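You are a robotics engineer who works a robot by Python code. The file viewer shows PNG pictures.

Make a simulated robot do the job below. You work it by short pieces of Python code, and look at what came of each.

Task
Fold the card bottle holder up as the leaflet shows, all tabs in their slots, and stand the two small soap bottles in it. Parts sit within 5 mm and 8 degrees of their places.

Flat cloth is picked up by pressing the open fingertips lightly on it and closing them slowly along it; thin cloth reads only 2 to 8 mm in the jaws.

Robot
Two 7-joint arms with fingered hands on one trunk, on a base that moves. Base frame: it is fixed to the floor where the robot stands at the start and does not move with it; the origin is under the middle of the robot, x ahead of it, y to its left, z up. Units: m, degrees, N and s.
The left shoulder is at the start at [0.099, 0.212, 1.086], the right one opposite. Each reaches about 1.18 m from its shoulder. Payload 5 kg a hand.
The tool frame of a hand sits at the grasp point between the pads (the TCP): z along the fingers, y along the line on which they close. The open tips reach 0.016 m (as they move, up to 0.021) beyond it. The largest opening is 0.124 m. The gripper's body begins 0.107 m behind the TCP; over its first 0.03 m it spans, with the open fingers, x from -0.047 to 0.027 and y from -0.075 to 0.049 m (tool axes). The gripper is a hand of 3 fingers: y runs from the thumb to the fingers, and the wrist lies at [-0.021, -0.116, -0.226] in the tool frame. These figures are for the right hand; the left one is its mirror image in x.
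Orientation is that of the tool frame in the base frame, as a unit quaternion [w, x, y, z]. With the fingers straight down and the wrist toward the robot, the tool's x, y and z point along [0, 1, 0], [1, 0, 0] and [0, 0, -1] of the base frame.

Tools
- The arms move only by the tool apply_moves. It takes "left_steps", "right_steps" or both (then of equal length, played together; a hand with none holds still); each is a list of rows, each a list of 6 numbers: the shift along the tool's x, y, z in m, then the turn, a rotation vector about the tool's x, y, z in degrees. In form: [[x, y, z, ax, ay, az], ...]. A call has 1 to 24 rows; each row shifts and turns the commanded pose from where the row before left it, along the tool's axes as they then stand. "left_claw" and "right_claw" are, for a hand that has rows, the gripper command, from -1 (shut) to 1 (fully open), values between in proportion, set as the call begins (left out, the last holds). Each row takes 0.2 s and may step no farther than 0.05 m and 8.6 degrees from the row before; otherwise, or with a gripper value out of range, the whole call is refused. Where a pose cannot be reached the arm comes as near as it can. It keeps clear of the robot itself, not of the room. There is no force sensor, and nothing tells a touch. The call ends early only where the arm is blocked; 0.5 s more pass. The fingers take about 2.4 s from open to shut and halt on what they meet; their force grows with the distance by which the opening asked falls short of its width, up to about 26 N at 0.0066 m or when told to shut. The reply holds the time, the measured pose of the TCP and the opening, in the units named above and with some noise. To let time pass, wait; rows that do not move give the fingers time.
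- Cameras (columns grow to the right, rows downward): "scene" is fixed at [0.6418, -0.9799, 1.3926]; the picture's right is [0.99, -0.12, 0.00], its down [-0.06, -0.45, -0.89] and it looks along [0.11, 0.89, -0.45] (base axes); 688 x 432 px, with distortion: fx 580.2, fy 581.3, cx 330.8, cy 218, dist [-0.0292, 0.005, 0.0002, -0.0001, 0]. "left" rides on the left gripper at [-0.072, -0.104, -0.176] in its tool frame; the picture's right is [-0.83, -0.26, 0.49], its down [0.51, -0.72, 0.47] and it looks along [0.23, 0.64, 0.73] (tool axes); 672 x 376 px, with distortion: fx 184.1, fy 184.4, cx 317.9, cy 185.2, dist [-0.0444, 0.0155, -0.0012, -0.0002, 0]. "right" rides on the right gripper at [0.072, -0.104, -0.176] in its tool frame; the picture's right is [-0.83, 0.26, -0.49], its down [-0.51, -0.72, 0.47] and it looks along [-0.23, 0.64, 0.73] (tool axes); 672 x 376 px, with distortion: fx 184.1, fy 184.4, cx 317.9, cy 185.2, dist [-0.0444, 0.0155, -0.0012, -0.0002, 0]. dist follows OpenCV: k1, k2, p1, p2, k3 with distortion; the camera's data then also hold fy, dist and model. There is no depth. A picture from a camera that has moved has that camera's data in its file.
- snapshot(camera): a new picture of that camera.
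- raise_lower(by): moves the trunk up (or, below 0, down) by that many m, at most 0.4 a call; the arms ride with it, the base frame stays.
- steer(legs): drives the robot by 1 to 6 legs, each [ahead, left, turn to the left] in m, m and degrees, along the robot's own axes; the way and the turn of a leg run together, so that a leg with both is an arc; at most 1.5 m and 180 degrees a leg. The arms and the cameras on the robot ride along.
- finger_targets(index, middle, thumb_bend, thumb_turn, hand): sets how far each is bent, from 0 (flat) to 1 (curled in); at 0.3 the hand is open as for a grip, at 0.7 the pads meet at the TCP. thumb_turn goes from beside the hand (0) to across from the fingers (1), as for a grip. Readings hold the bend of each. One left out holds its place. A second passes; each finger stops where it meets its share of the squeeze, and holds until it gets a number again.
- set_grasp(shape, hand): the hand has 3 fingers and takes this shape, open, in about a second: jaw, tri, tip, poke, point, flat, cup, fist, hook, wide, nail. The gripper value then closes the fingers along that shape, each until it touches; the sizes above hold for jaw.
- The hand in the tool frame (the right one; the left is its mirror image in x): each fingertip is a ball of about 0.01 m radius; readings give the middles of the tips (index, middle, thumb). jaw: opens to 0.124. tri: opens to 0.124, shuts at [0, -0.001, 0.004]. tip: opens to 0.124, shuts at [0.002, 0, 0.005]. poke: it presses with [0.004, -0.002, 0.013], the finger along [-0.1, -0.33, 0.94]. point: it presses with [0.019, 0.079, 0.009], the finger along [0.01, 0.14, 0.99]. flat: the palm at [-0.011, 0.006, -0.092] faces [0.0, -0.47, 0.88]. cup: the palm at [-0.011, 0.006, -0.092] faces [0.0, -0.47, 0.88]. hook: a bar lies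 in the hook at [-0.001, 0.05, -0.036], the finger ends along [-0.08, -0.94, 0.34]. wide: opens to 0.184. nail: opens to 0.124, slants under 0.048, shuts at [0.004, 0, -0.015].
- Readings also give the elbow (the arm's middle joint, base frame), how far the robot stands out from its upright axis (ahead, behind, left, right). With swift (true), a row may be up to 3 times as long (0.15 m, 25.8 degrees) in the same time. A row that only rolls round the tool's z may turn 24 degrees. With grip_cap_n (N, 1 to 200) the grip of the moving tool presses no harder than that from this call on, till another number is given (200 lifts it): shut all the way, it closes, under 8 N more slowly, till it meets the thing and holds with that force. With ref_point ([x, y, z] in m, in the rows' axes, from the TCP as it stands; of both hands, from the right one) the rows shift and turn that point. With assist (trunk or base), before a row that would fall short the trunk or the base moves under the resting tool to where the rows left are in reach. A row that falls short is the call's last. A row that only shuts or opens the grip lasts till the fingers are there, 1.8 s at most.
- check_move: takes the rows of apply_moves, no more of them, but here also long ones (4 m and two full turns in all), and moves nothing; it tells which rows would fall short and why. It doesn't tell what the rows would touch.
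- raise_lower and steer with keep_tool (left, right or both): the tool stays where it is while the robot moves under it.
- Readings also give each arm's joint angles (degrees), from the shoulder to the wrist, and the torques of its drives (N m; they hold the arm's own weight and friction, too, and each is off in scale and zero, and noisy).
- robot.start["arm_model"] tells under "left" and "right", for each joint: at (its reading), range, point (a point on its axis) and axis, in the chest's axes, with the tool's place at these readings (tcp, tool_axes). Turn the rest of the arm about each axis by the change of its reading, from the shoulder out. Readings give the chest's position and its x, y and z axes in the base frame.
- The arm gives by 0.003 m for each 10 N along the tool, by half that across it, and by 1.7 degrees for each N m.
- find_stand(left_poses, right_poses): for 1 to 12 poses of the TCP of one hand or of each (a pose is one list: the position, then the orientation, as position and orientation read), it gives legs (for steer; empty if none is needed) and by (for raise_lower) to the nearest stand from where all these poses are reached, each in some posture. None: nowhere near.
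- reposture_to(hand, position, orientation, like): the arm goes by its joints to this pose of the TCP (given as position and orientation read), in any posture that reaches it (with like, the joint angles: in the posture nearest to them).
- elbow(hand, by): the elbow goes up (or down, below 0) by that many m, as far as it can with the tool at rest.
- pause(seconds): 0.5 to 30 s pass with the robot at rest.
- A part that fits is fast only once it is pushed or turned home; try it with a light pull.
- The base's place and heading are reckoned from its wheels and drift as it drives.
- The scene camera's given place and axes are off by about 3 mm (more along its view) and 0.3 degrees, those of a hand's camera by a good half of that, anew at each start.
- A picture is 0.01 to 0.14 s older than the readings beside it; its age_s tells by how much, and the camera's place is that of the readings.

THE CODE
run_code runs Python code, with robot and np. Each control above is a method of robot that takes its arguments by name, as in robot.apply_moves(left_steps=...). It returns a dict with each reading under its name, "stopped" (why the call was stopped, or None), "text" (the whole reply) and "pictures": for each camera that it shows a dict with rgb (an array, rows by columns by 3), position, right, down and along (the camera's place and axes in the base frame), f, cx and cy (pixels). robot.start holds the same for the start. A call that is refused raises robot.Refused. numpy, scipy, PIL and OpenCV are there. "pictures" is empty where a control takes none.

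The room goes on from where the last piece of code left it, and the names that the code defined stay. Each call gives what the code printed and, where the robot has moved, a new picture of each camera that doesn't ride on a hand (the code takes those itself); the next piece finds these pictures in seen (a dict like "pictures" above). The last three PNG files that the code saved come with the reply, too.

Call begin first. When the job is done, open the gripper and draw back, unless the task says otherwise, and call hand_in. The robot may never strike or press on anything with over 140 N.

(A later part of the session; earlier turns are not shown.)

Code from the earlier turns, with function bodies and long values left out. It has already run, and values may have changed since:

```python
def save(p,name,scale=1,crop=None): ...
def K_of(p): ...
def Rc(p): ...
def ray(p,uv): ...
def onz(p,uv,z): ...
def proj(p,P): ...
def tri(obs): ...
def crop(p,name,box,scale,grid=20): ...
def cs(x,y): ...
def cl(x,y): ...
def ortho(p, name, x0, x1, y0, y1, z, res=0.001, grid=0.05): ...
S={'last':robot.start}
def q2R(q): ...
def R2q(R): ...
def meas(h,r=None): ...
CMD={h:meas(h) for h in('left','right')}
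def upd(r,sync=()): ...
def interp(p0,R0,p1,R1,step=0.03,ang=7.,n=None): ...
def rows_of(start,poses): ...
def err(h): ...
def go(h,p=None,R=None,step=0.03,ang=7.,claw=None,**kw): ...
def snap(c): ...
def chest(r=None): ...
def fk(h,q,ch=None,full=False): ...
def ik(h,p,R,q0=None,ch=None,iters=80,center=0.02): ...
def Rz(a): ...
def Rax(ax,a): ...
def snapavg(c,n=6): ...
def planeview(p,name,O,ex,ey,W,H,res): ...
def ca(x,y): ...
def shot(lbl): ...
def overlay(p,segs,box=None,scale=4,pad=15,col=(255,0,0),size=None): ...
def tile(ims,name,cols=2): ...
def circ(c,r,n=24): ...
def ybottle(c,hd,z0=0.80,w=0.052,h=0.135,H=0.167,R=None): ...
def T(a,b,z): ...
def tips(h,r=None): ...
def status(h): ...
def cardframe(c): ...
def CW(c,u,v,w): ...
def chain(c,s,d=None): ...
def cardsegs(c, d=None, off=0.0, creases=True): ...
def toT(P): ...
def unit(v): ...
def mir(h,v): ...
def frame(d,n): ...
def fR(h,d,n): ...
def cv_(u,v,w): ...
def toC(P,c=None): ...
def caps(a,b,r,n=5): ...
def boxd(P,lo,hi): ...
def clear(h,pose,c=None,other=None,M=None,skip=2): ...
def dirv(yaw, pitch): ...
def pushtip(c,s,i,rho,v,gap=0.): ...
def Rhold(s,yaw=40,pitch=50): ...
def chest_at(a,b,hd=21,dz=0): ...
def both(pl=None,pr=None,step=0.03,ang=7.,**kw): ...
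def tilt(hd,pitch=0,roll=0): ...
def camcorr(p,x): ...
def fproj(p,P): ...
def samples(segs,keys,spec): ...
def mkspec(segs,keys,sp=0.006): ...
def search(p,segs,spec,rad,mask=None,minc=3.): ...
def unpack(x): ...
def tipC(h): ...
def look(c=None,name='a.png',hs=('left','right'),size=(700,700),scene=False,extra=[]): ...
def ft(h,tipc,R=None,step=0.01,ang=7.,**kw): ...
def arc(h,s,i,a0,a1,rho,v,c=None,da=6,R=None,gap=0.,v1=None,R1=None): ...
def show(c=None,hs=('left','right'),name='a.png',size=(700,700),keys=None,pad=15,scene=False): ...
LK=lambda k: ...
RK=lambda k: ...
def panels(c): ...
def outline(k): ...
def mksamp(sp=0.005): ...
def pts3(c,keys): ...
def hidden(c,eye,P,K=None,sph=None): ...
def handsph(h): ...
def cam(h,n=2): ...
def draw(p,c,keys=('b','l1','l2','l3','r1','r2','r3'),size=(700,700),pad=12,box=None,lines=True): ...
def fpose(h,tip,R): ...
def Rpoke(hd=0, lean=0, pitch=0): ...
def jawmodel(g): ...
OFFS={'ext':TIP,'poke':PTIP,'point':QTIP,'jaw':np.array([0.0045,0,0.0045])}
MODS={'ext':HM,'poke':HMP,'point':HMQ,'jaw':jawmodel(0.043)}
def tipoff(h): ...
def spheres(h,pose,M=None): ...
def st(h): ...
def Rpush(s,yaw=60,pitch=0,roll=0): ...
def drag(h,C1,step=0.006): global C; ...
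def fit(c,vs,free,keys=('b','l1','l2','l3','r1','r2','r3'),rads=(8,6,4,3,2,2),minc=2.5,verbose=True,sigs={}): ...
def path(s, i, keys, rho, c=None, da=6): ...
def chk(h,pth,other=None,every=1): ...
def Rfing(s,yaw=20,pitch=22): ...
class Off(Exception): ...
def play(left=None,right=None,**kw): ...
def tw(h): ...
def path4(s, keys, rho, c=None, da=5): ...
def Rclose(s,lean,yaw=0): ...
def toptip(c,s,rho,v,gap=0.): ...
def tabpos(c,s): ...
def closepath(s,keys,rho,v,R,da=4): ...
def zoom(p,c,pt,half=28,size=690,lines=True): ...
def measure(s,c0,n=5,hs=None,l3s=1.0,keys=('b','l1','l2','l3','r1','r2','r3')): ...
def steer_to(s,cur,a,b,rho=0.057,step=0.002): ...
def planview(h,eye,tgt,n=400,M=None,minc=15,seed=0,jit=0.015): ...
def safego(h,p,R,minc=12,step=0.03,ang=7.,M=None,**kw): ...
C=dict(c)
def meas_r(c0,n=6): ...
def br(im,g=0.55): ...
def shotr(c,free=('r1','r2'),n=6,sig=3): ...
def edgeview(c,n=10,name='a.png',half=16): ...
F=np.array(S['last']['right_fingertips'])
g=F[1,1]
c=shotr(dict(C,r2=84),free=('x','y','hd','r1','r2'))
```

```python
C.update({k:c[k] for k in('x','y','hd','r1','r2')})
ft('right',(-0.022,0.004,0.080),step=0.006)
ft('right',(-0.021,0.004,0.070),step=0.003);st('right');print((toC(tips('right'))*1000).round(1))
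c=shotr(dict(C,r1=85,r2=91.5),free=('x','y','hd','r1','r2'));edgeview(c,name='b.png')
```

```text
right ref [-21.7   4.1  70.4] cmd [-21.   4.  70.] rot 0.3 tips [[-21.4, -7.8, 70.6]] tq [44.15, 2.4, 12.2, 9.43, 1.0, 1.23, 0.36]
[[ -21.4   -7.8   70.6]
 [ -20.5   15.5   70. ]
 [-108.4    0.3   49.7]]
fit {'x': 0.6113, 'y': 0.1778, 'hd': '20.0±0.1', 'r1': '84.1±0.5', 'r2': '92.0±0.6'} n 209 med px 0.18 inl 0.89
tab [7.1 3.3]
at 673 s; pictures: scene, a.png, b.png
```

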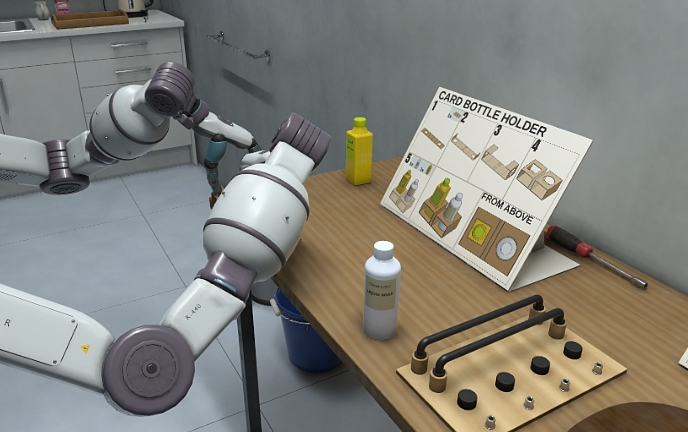

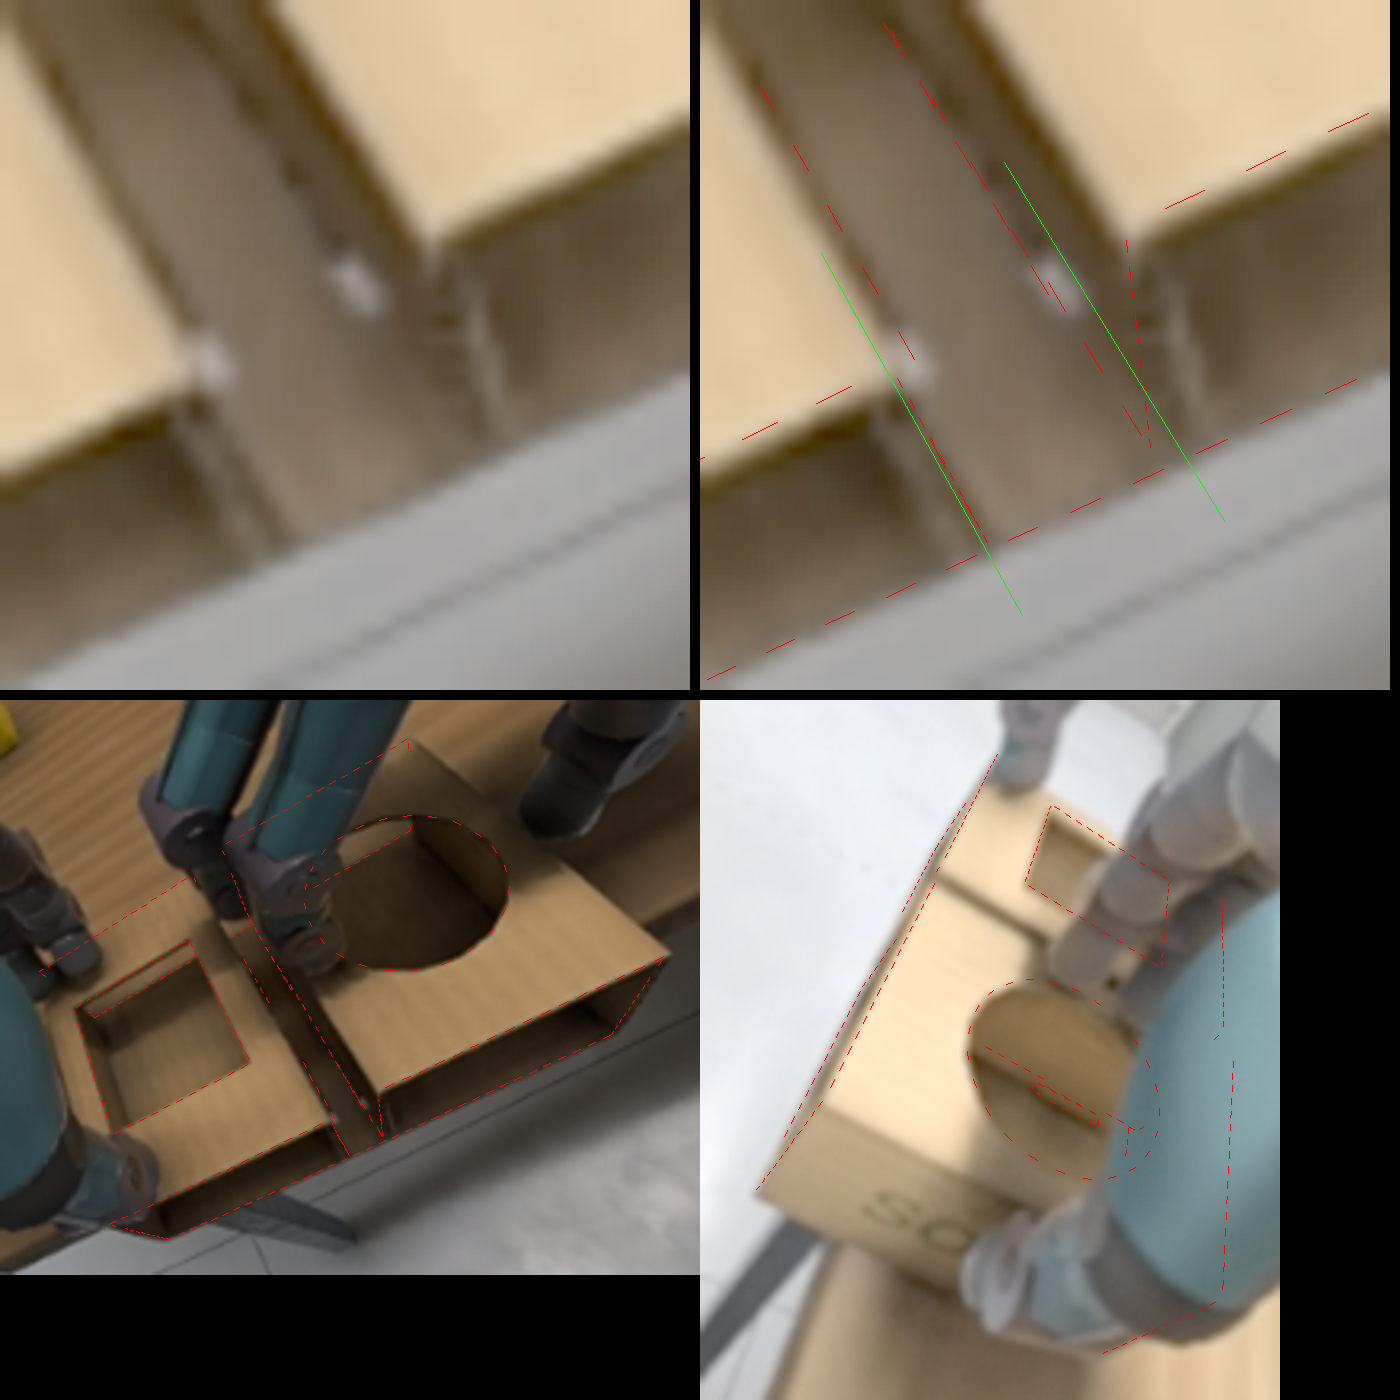

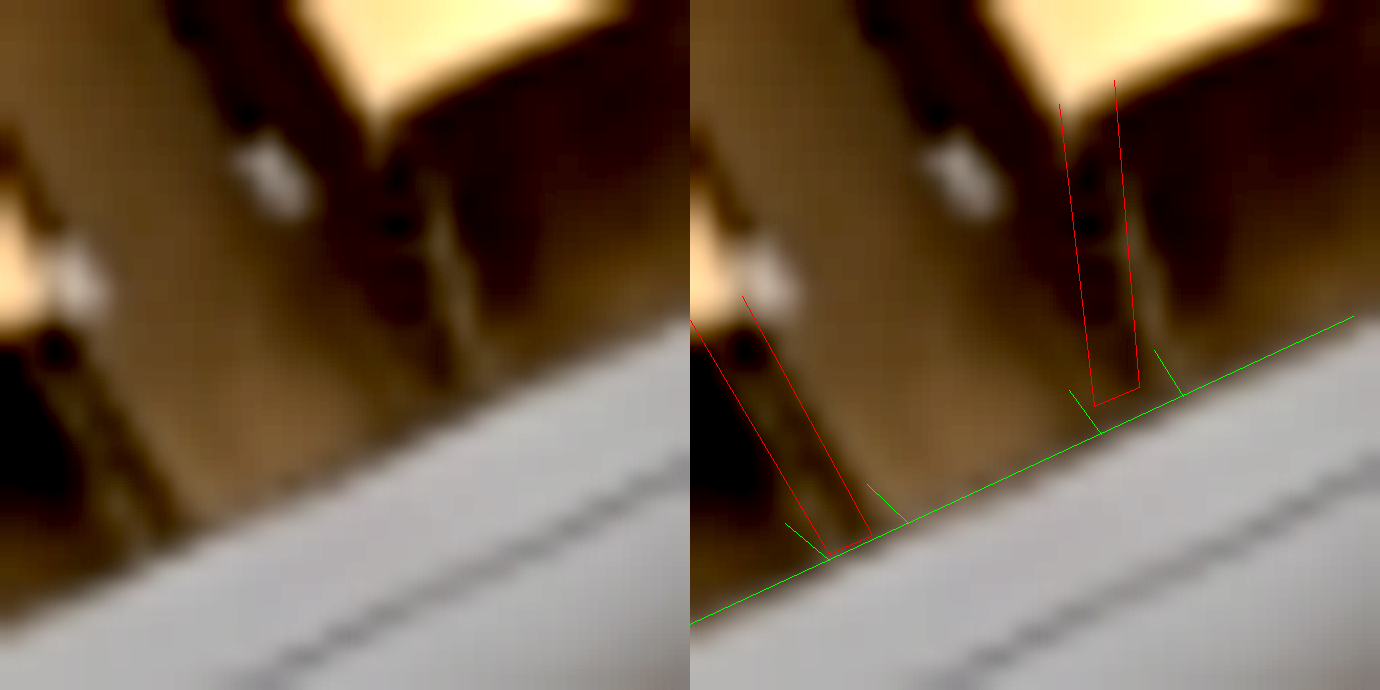

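```python
go('right',CMD['right'][0]+cv_(0.0048,0,0.0),step=0.0012);st('right');print((toC(tips('right'))*1000).round(1))
c=shotr(dict(C,r1=85.5,r2=90.8,r3=88),free=('x','y','hd','r1','r2'));edgeview(c,name='b.png')
```

```text
right ref [-17.9   5.4  70.2] cmd [-16.2   4.   70. ] rot 0.2 tips [[-17.6, -6.5, 70.4]] tq [44.57, 1.84, 13.02, 8.37, 0.9, 1.45, 0.2]
[[ -17.6   -6.5   70.4]
 [ -18.    18.2   70. ]
 [-105.9    1.7   49.3]]
fit {'x': 0.6104, 'y': 0.1771, 'hd': '20.2±0.1', 'r1': '84.7±0.5', 'r2': '92.0±0.6'} n 218 med px 0.17 inl 0.88
tab [8.1 2.3]
at 674 s; pictures: scene, a.png, b.png
```

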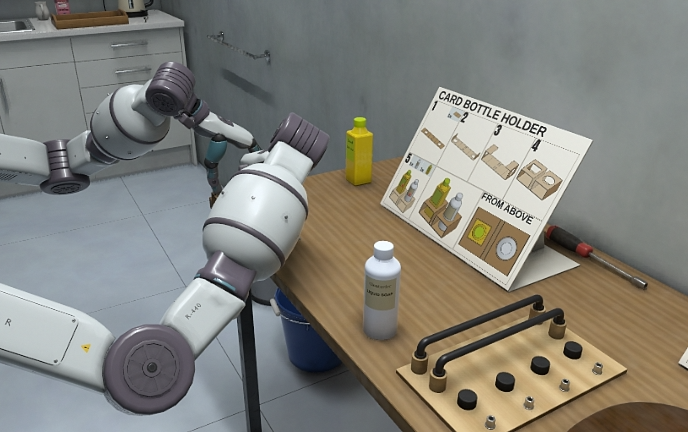

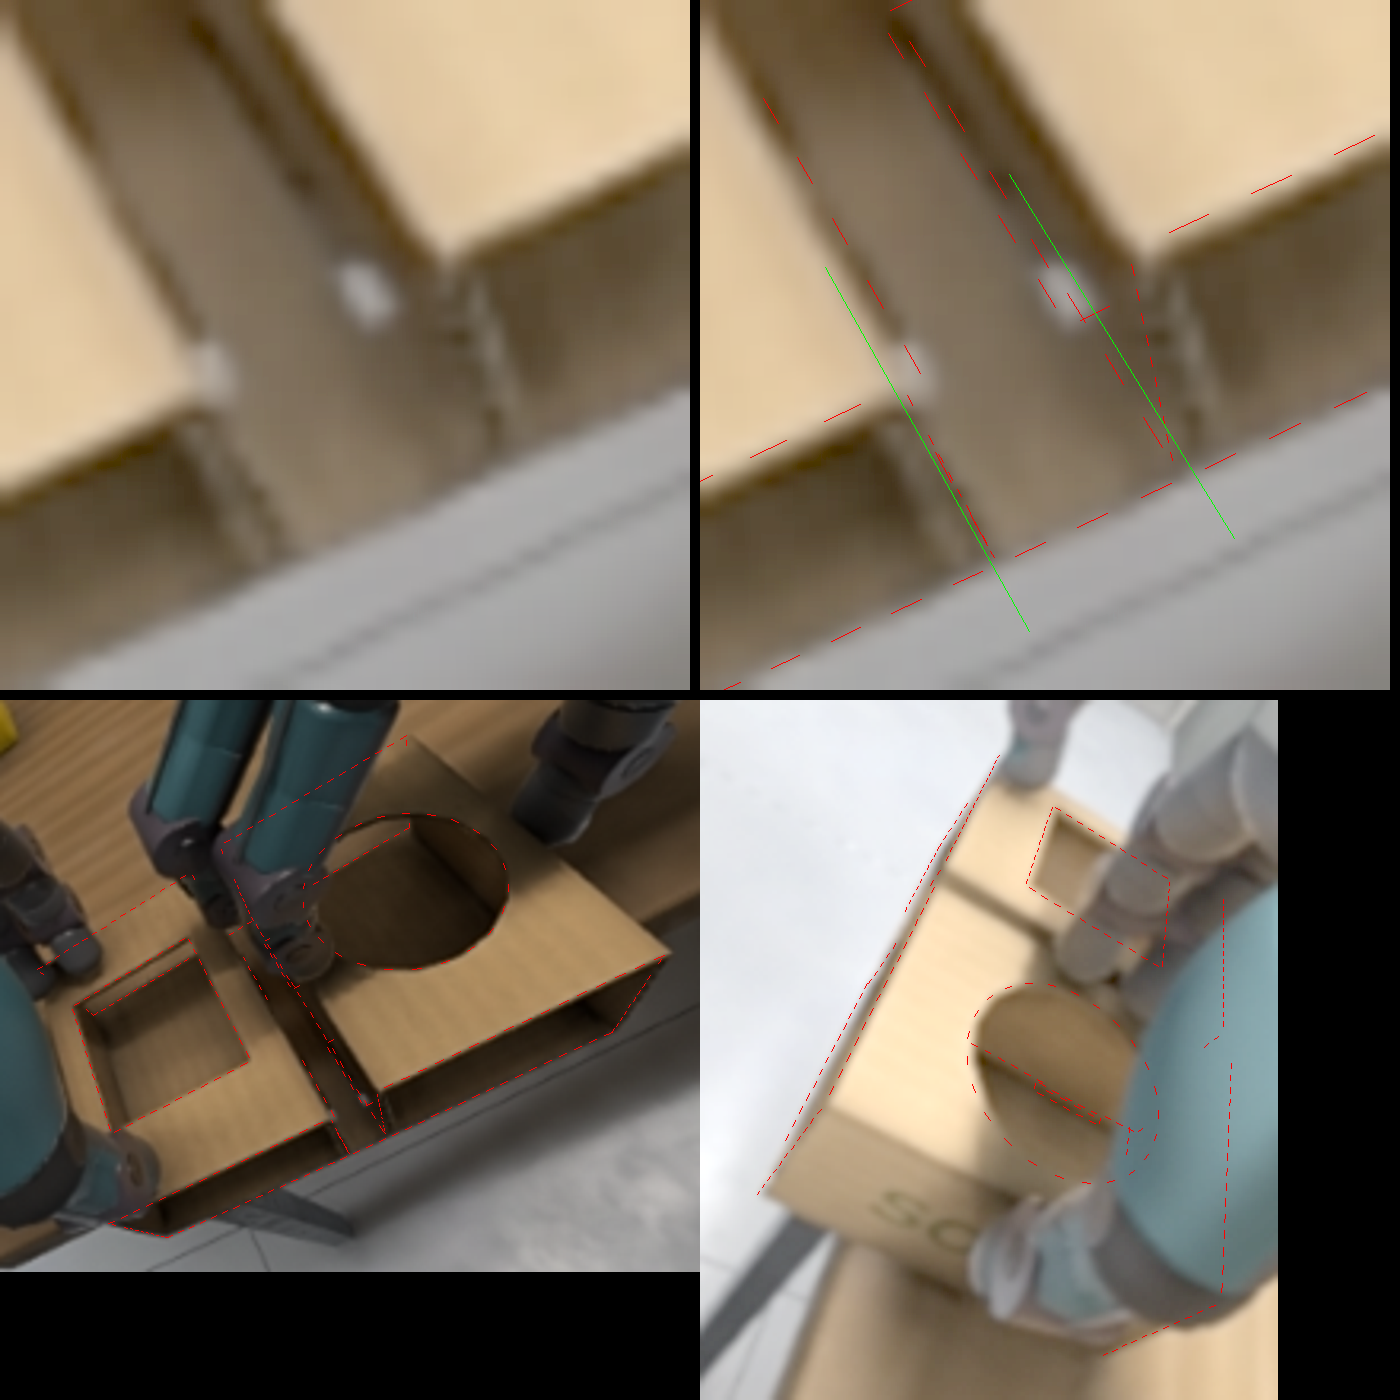

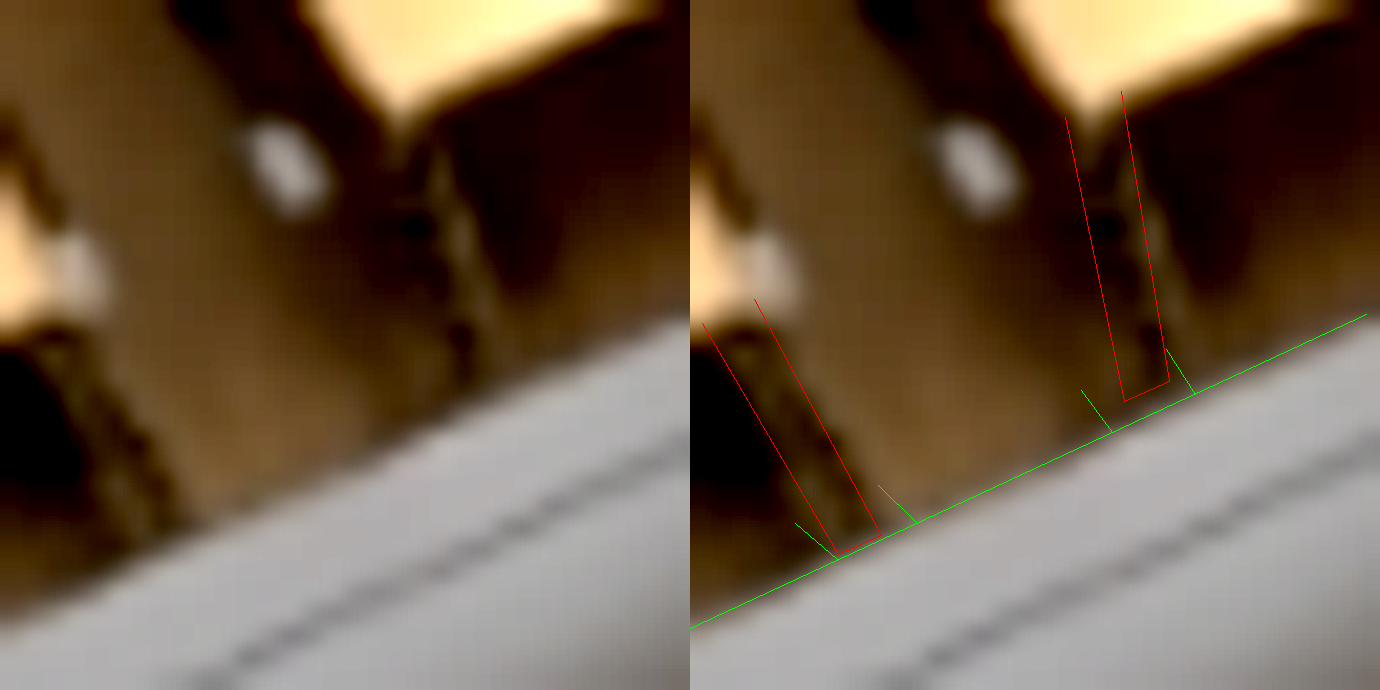

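```python
go('right',CMD['right'][0]+cv_(0.0025,0,0.0006),step=0.0008);st('right');print((toC(tips('right'))*1000).round(1))
c=shotr(dict(C,r1=85.5,r2=90.8,r3=88.5),free=('x','y','hd','r1','r2'));edgeview(c,name='b.png')
```

```text
right ref [-14.6   4.7  69.6] cmd [-13.7   4.   70.6] rot 0.2 tips [[-14.3, -7.2, 69.8]] tq [46.09, 1.01, 12.76, 9.3, 1.3, 1.49, 0.46]
[[ -14.3   -7.2   69.8]
 [ -14.8   17.5   69.4]
 [-104.     1.5   49.3]]
fit {'x': 0.6115, 'y': 0.1778, 'hd': '20.0±0.1', 'r1': '85.6±0.5', 'r2': '92.7±0.7'} n 209 med px 0.21 inl 0.88
tab [9.1 0.1]
at 675 s; pictures: scene, a.png, b.png
```

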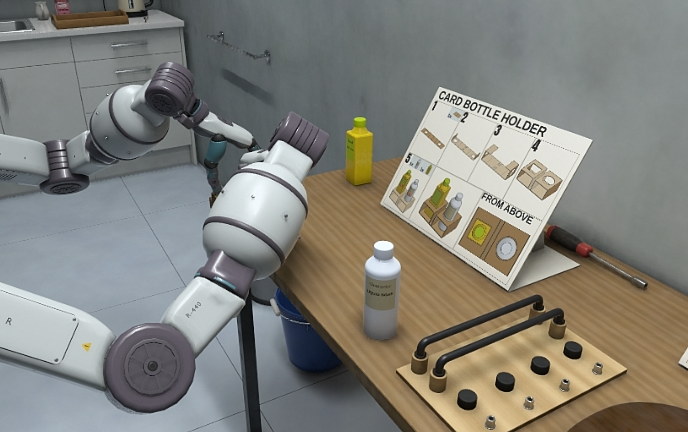

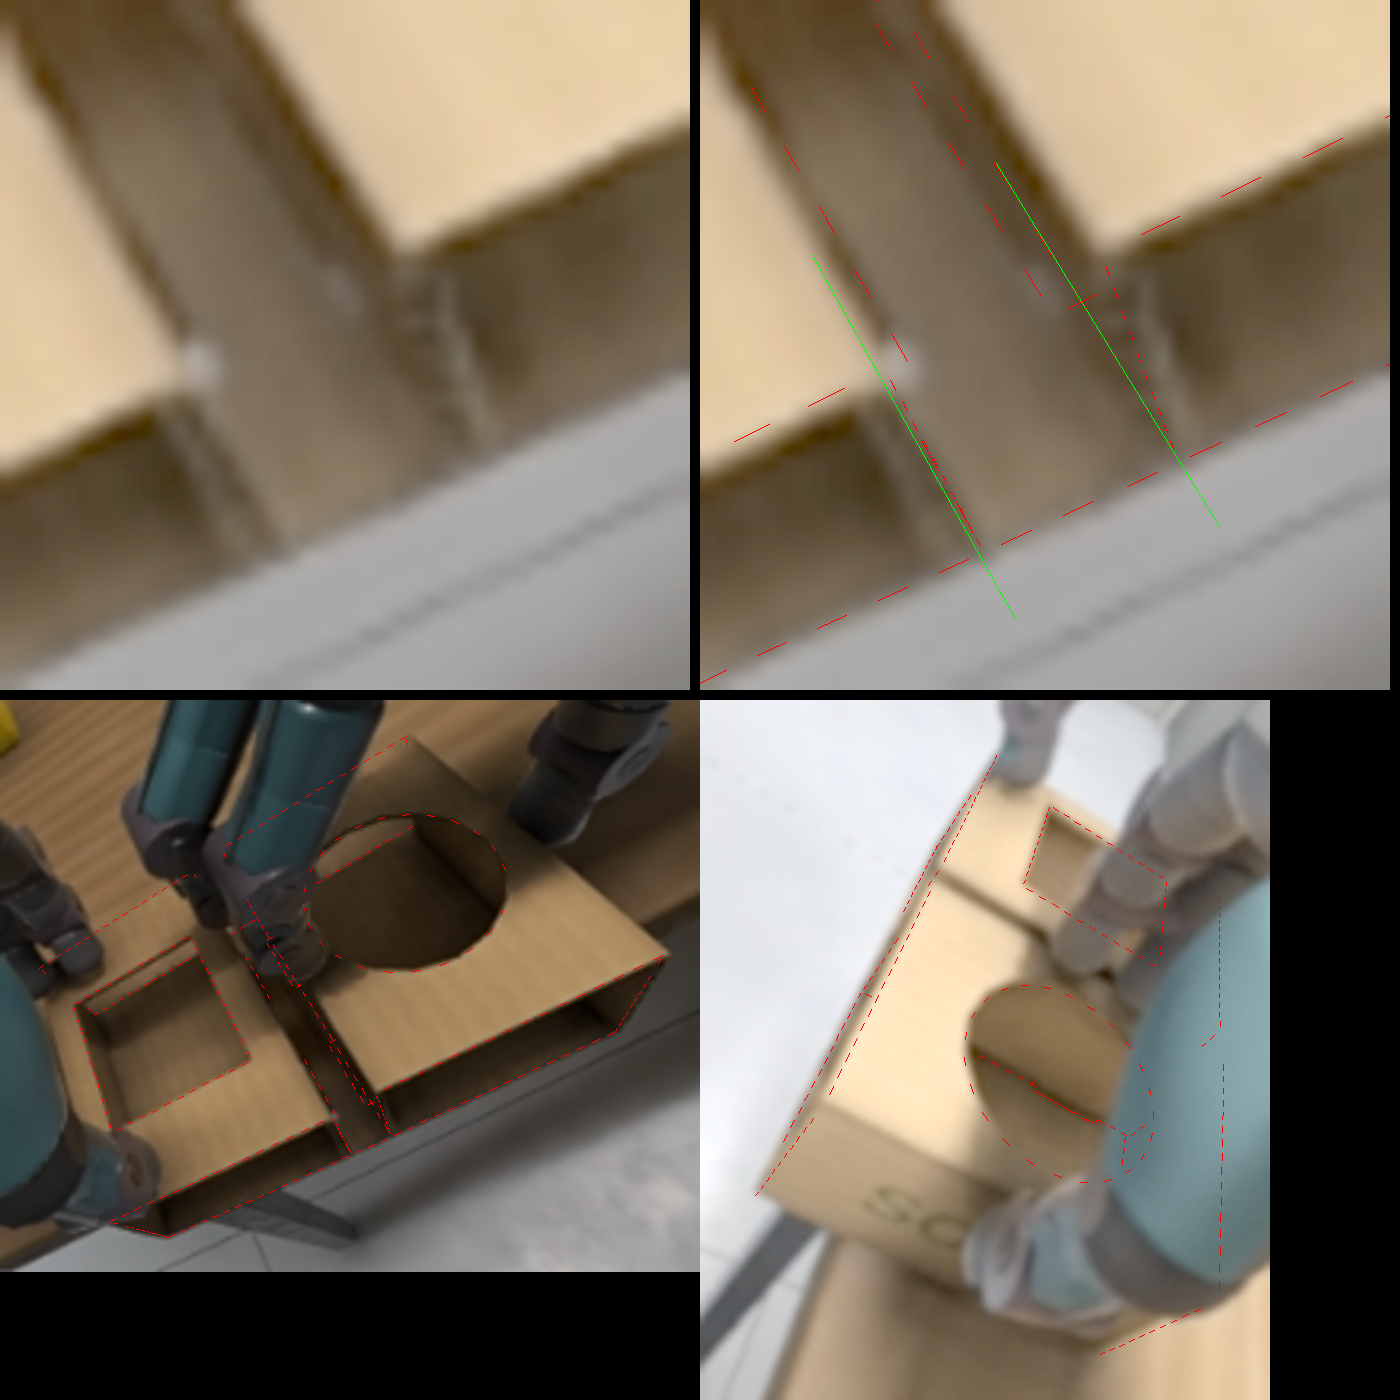

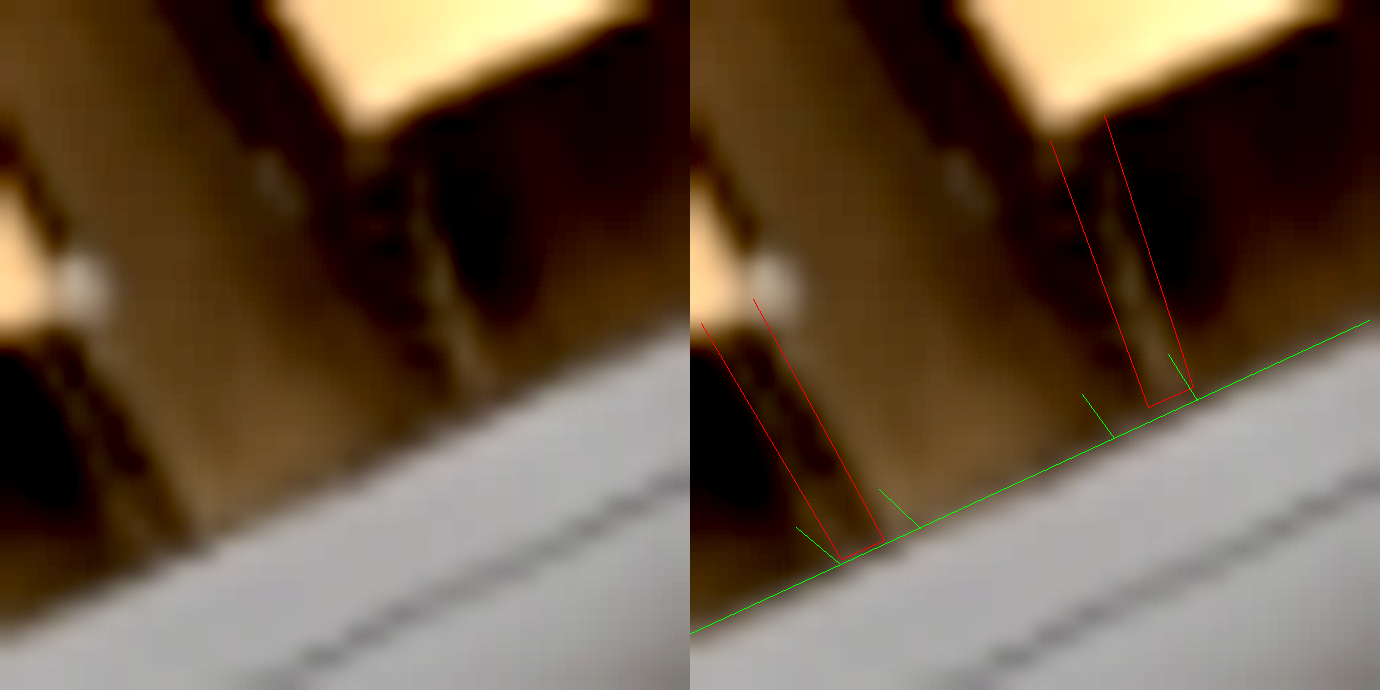

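```python
go('right',CMD['right'][0]+cv_(0.0008,0,-0.003),step=0.0008);st('right');print((toC(tips('right'))*1000).round(1))
c=shotr(dict(C,r1=86.3,r2=93,r3=87.5),free=('x','y','hd','r1','r2'));edgeview(c,name='b.png')
```

```text
right ref [-14.3   3.1  69.2] cmd [-12.9   4.   67.6] rot 0.2 tips [[-14.0, -8.8, 69.4]] tq [44.25, 1.57, 11.63, 9.94, 1.24, 1.21, 0.35]
[[ -14.    -8.8   69.4]
 [ -14.4   15.9   69. ]
 [-102.     0.3   48.1]]
fit {'x': 0.6107, 'y': 0.1778, 'hd': '20.0±0.1', 'r1': '86.7±0.5', 'r2': '93.4±0.7'} n 197 med px 0.20 inl 0.92
tab [ 8.9 -2.4]
at 676 s; pictures: scene, a.png, b.png
```

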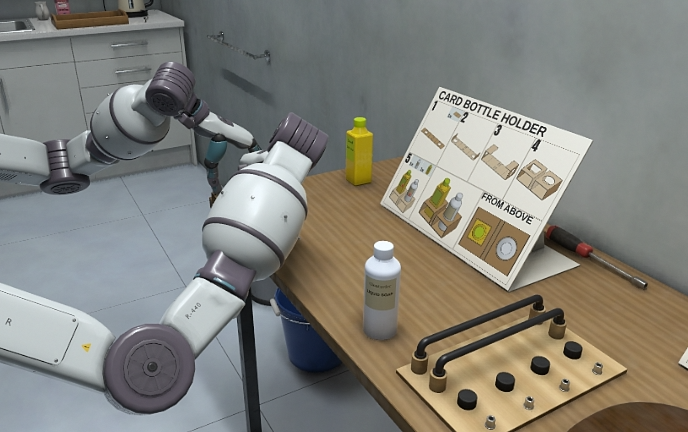

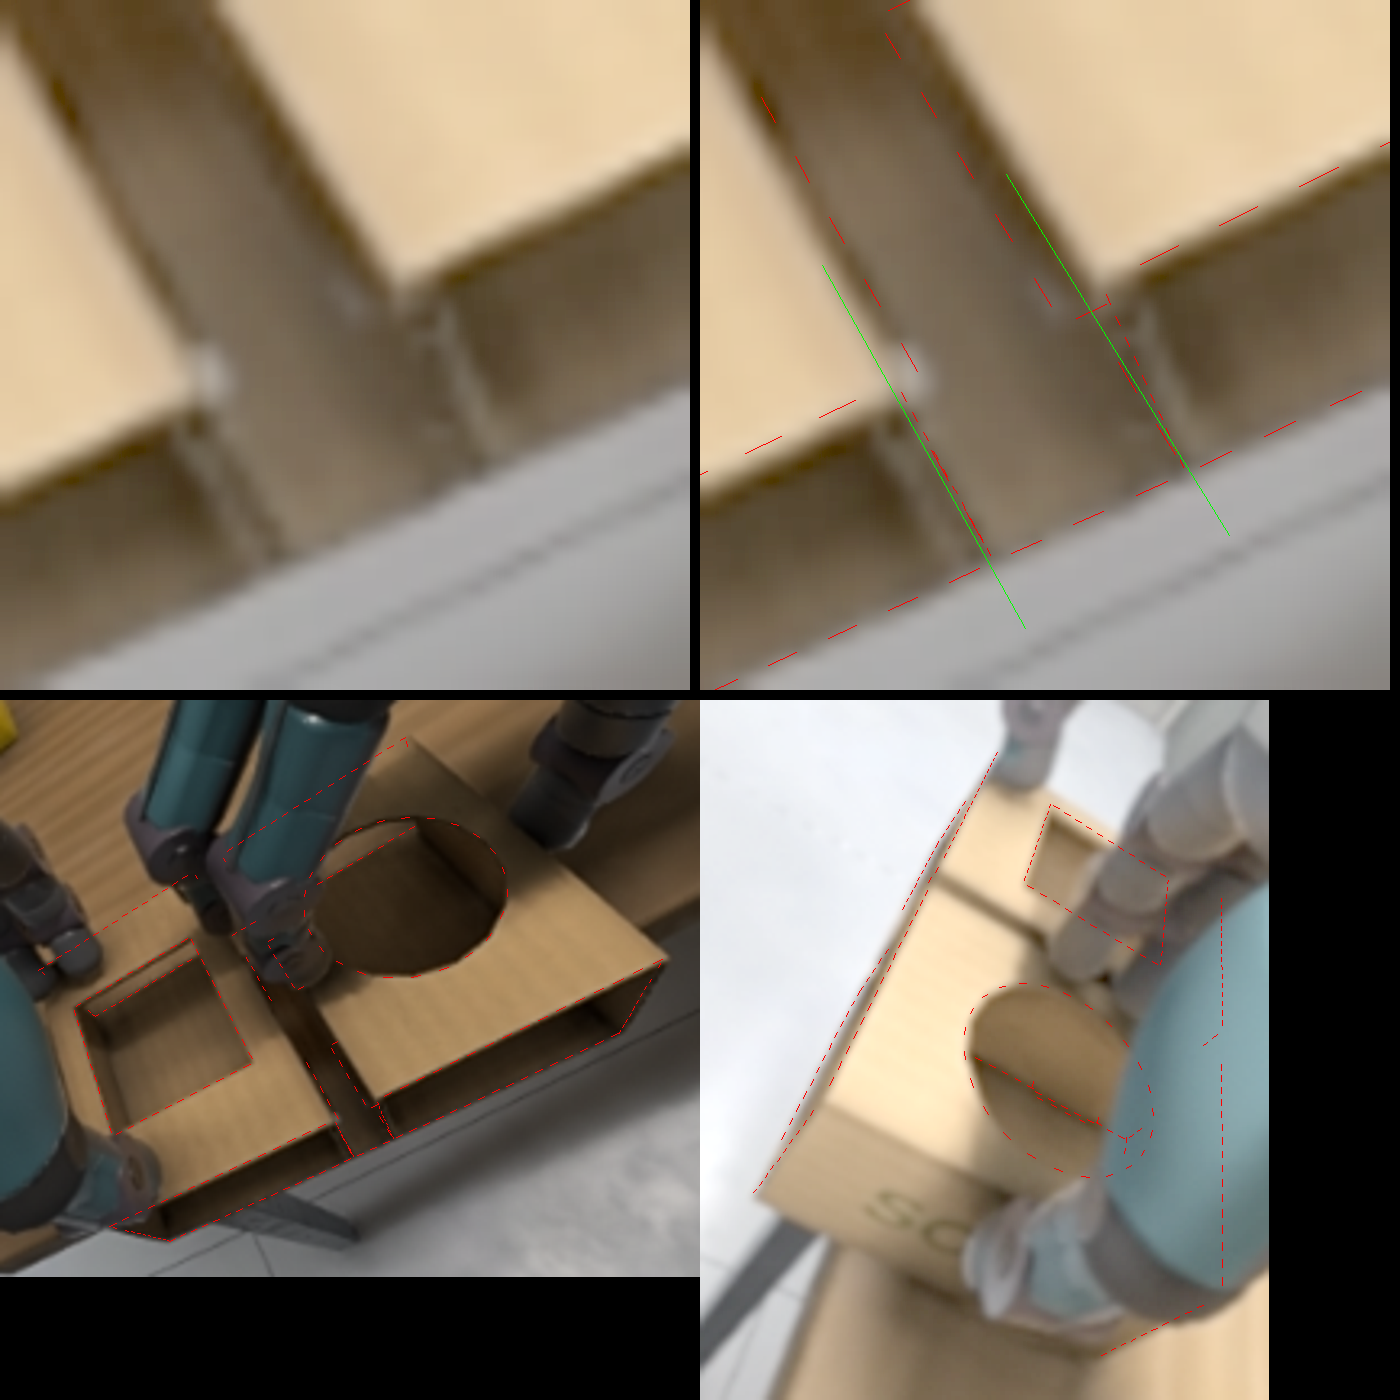

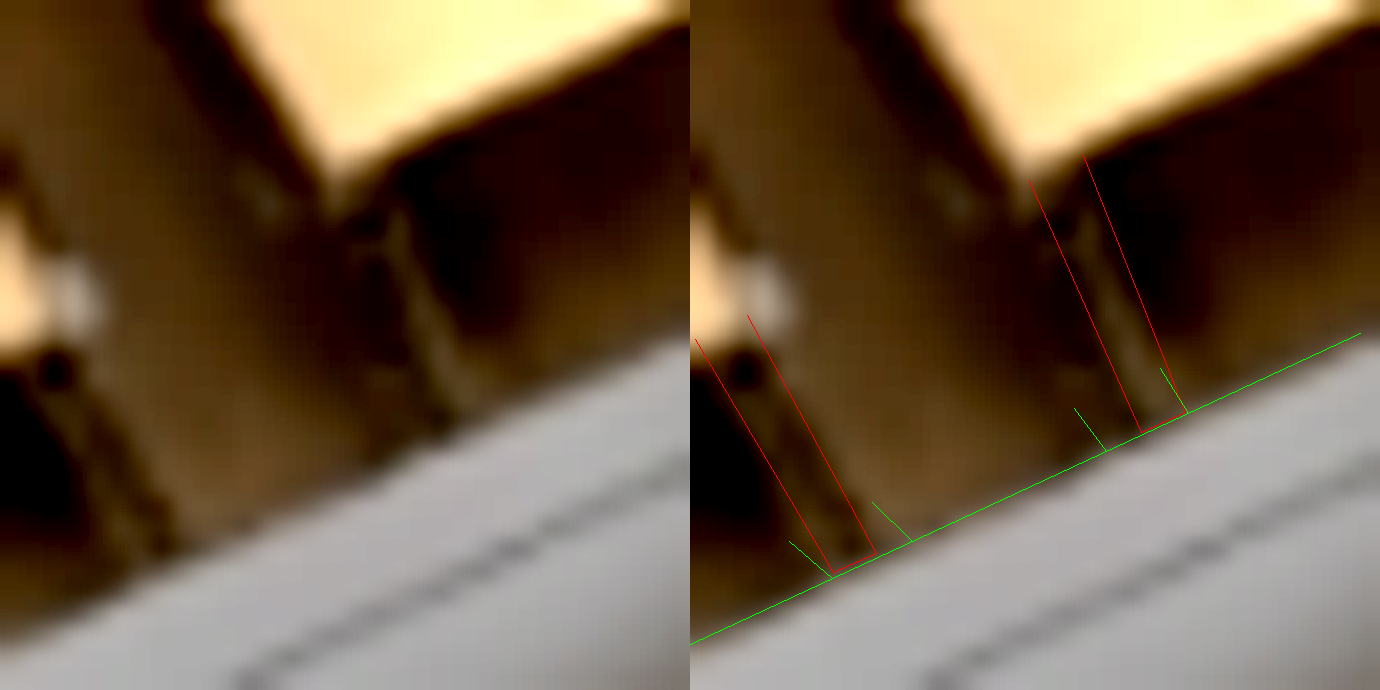

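```python
go('right',CMD['right'][0]+cv_(0.0025,0,-0.0005),step=0.0008);st('right');print((toC(tips('right'))*1000).round(1))
c=shotr(dict(C,r1=88,r2=92,r3=88),free=('x','y','hd','r1','r2'));edgeview(c,name='b.png')
```

```text
right ref [-12.4   4.2  68.5] cmd [-10.4   4.   67.1] rot 0.3 tips [[-15.5, -7.9, 67.9]] tq [41.46, 1.77, 9.51, 8.0, 0.97, 0.89, 0.35]
[[-15.5  -7.9  67.9]
 [-12.6  17.   68.3]
 [-98.5   1.   46.8]]
fit {'x': 0.6104, 'y': 0.1783, 'hd': '20.1±0.1', 'r1': '88.9±0.5', 'r2': '91.8±0.6'} n 199 med px 0.20 inl 0.90
tab [ 7.8 -3.3]
at 677 s; pictures: scene, a.png, b.png
```

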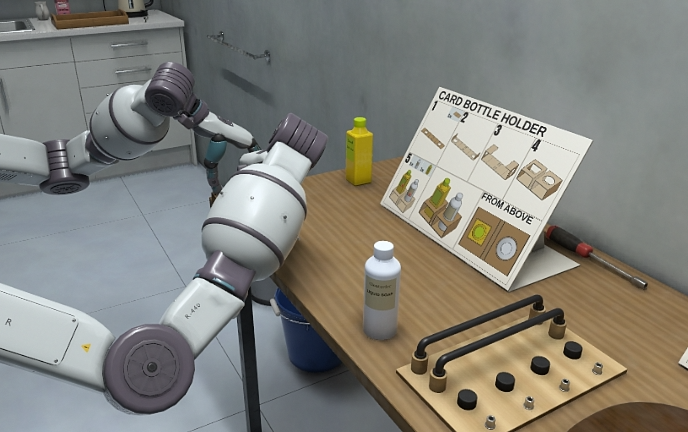

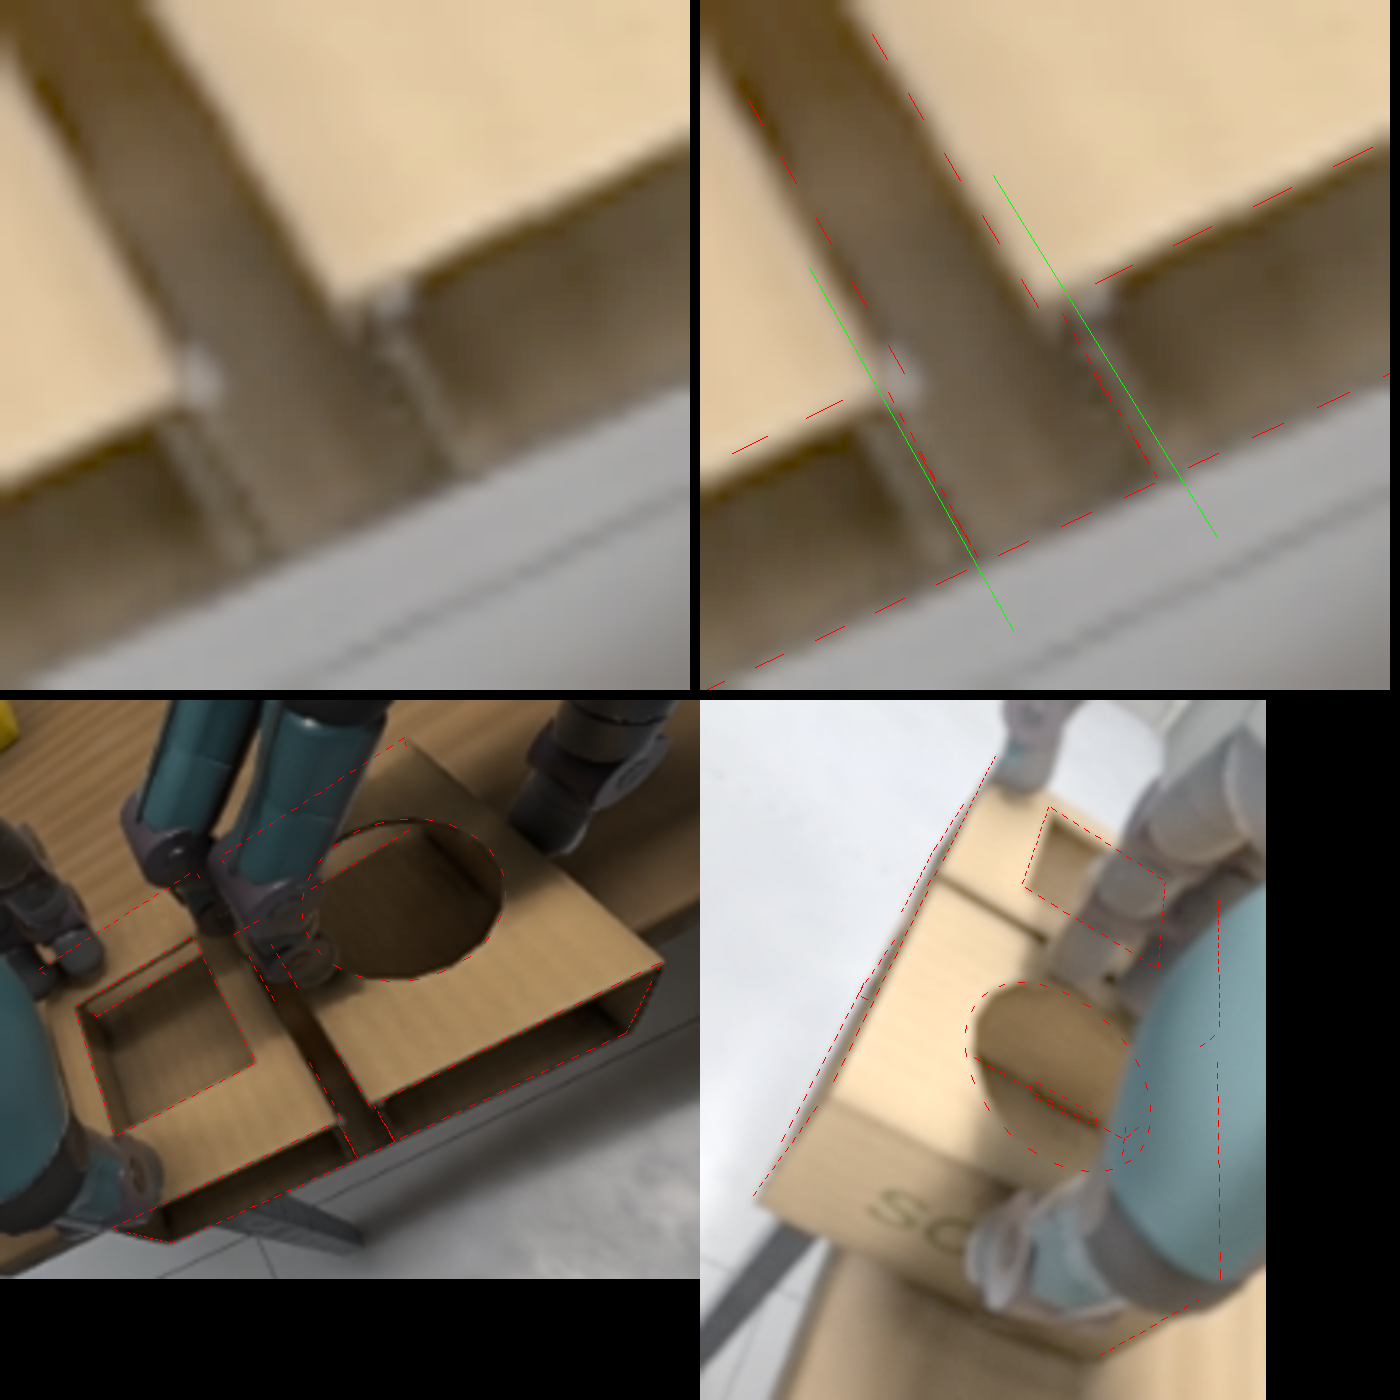

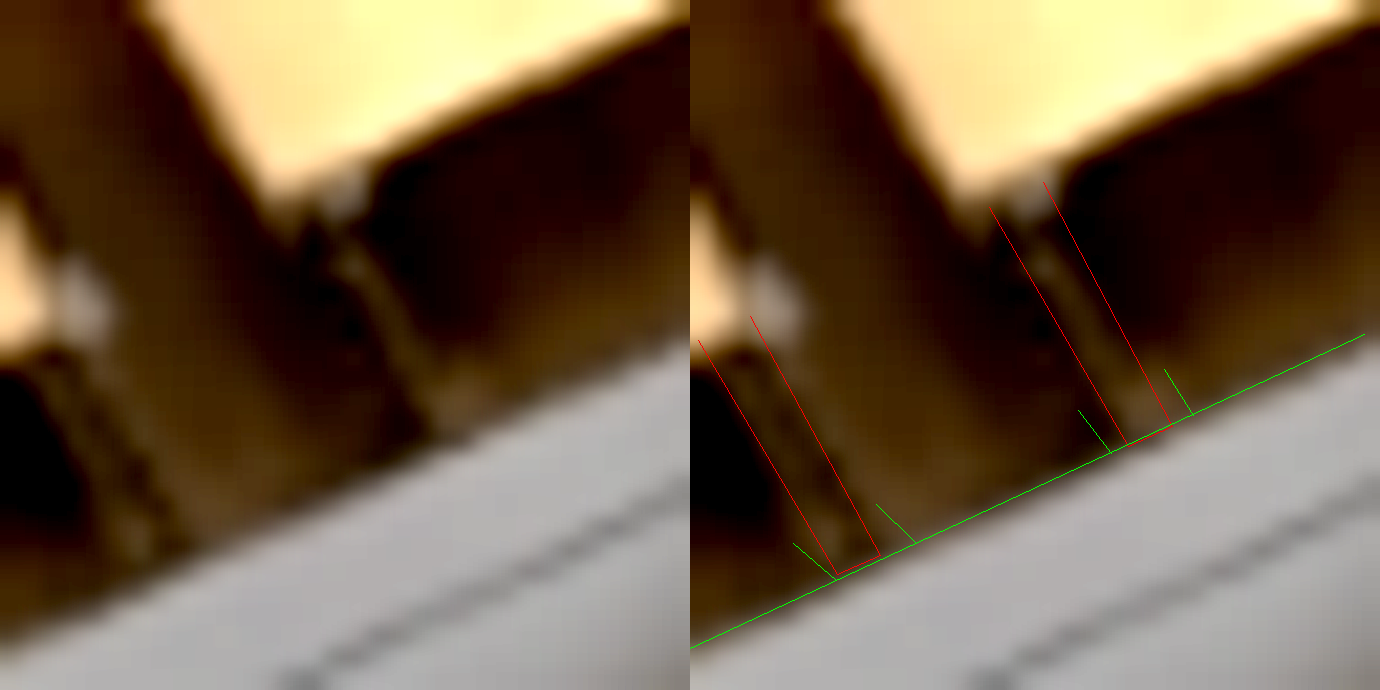

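```python
go('right',CMD['right'][0]+cv_(-0.0008,0,-0.003),step=0.001);st('right');print((toC(tips('right'))*1000).round(1))
upd(robot.pause(seconds=0.6));st('right')
go('right',CMD['right'][0]+cv_(-0.002,0,0.006),step=0.002)
go('right',CMD['right'][0]+cv_(-0.004,0,0.025),step=0.006);st('right')
upd(robot.pause(seconds=1.0))
c=shotr(dict(C,r1=89,r2=91,r3=88),free=('x','y','hd','r1','r2'));edgeview(c,name='b.png')
```

```text
right ref [-11.7   3.3  68.6] cmd [-11.2   4.   64.1] rot 0.7 tips [[-14.0, -9.2, 68.1]] tq [39.4, 2.97, 9.19, 6.72, 0.21, 0.27, 0.34]
[[-14.   -9.2  68.1]
 [-11.8  16.4  70.1]
 [-98.9   0.7  46.4]]
right ref [-11.8   3.4  68.5] cmd [-11.2   4.   64.1] rot 0.8 tips [[-14.0, -9.1, 68.1]] tq [39.89, 3.24, 9.78, 7.25, 0.02, 0.27, 0.31]
right ref [-18.1   3.2  94.3] cmd [-17.2   4.   95.1] rot 0.2 tips [[-17.9, -9.3, 94.5]] tq [44.27, 2.8, 13.73, 7.48, 1.01, 1.26, 0.31]
fit {'x': 0.6101, 'y': 0.1787, 'hd': '20.2±0.1', 'r1': '87.9±0.5', 'r2': '86.1±0.6'} n 209 med px 0.22 inl 0.83
tab [2.7 6.6]
at 683 s; pictures: scene, a.png, b.png
```

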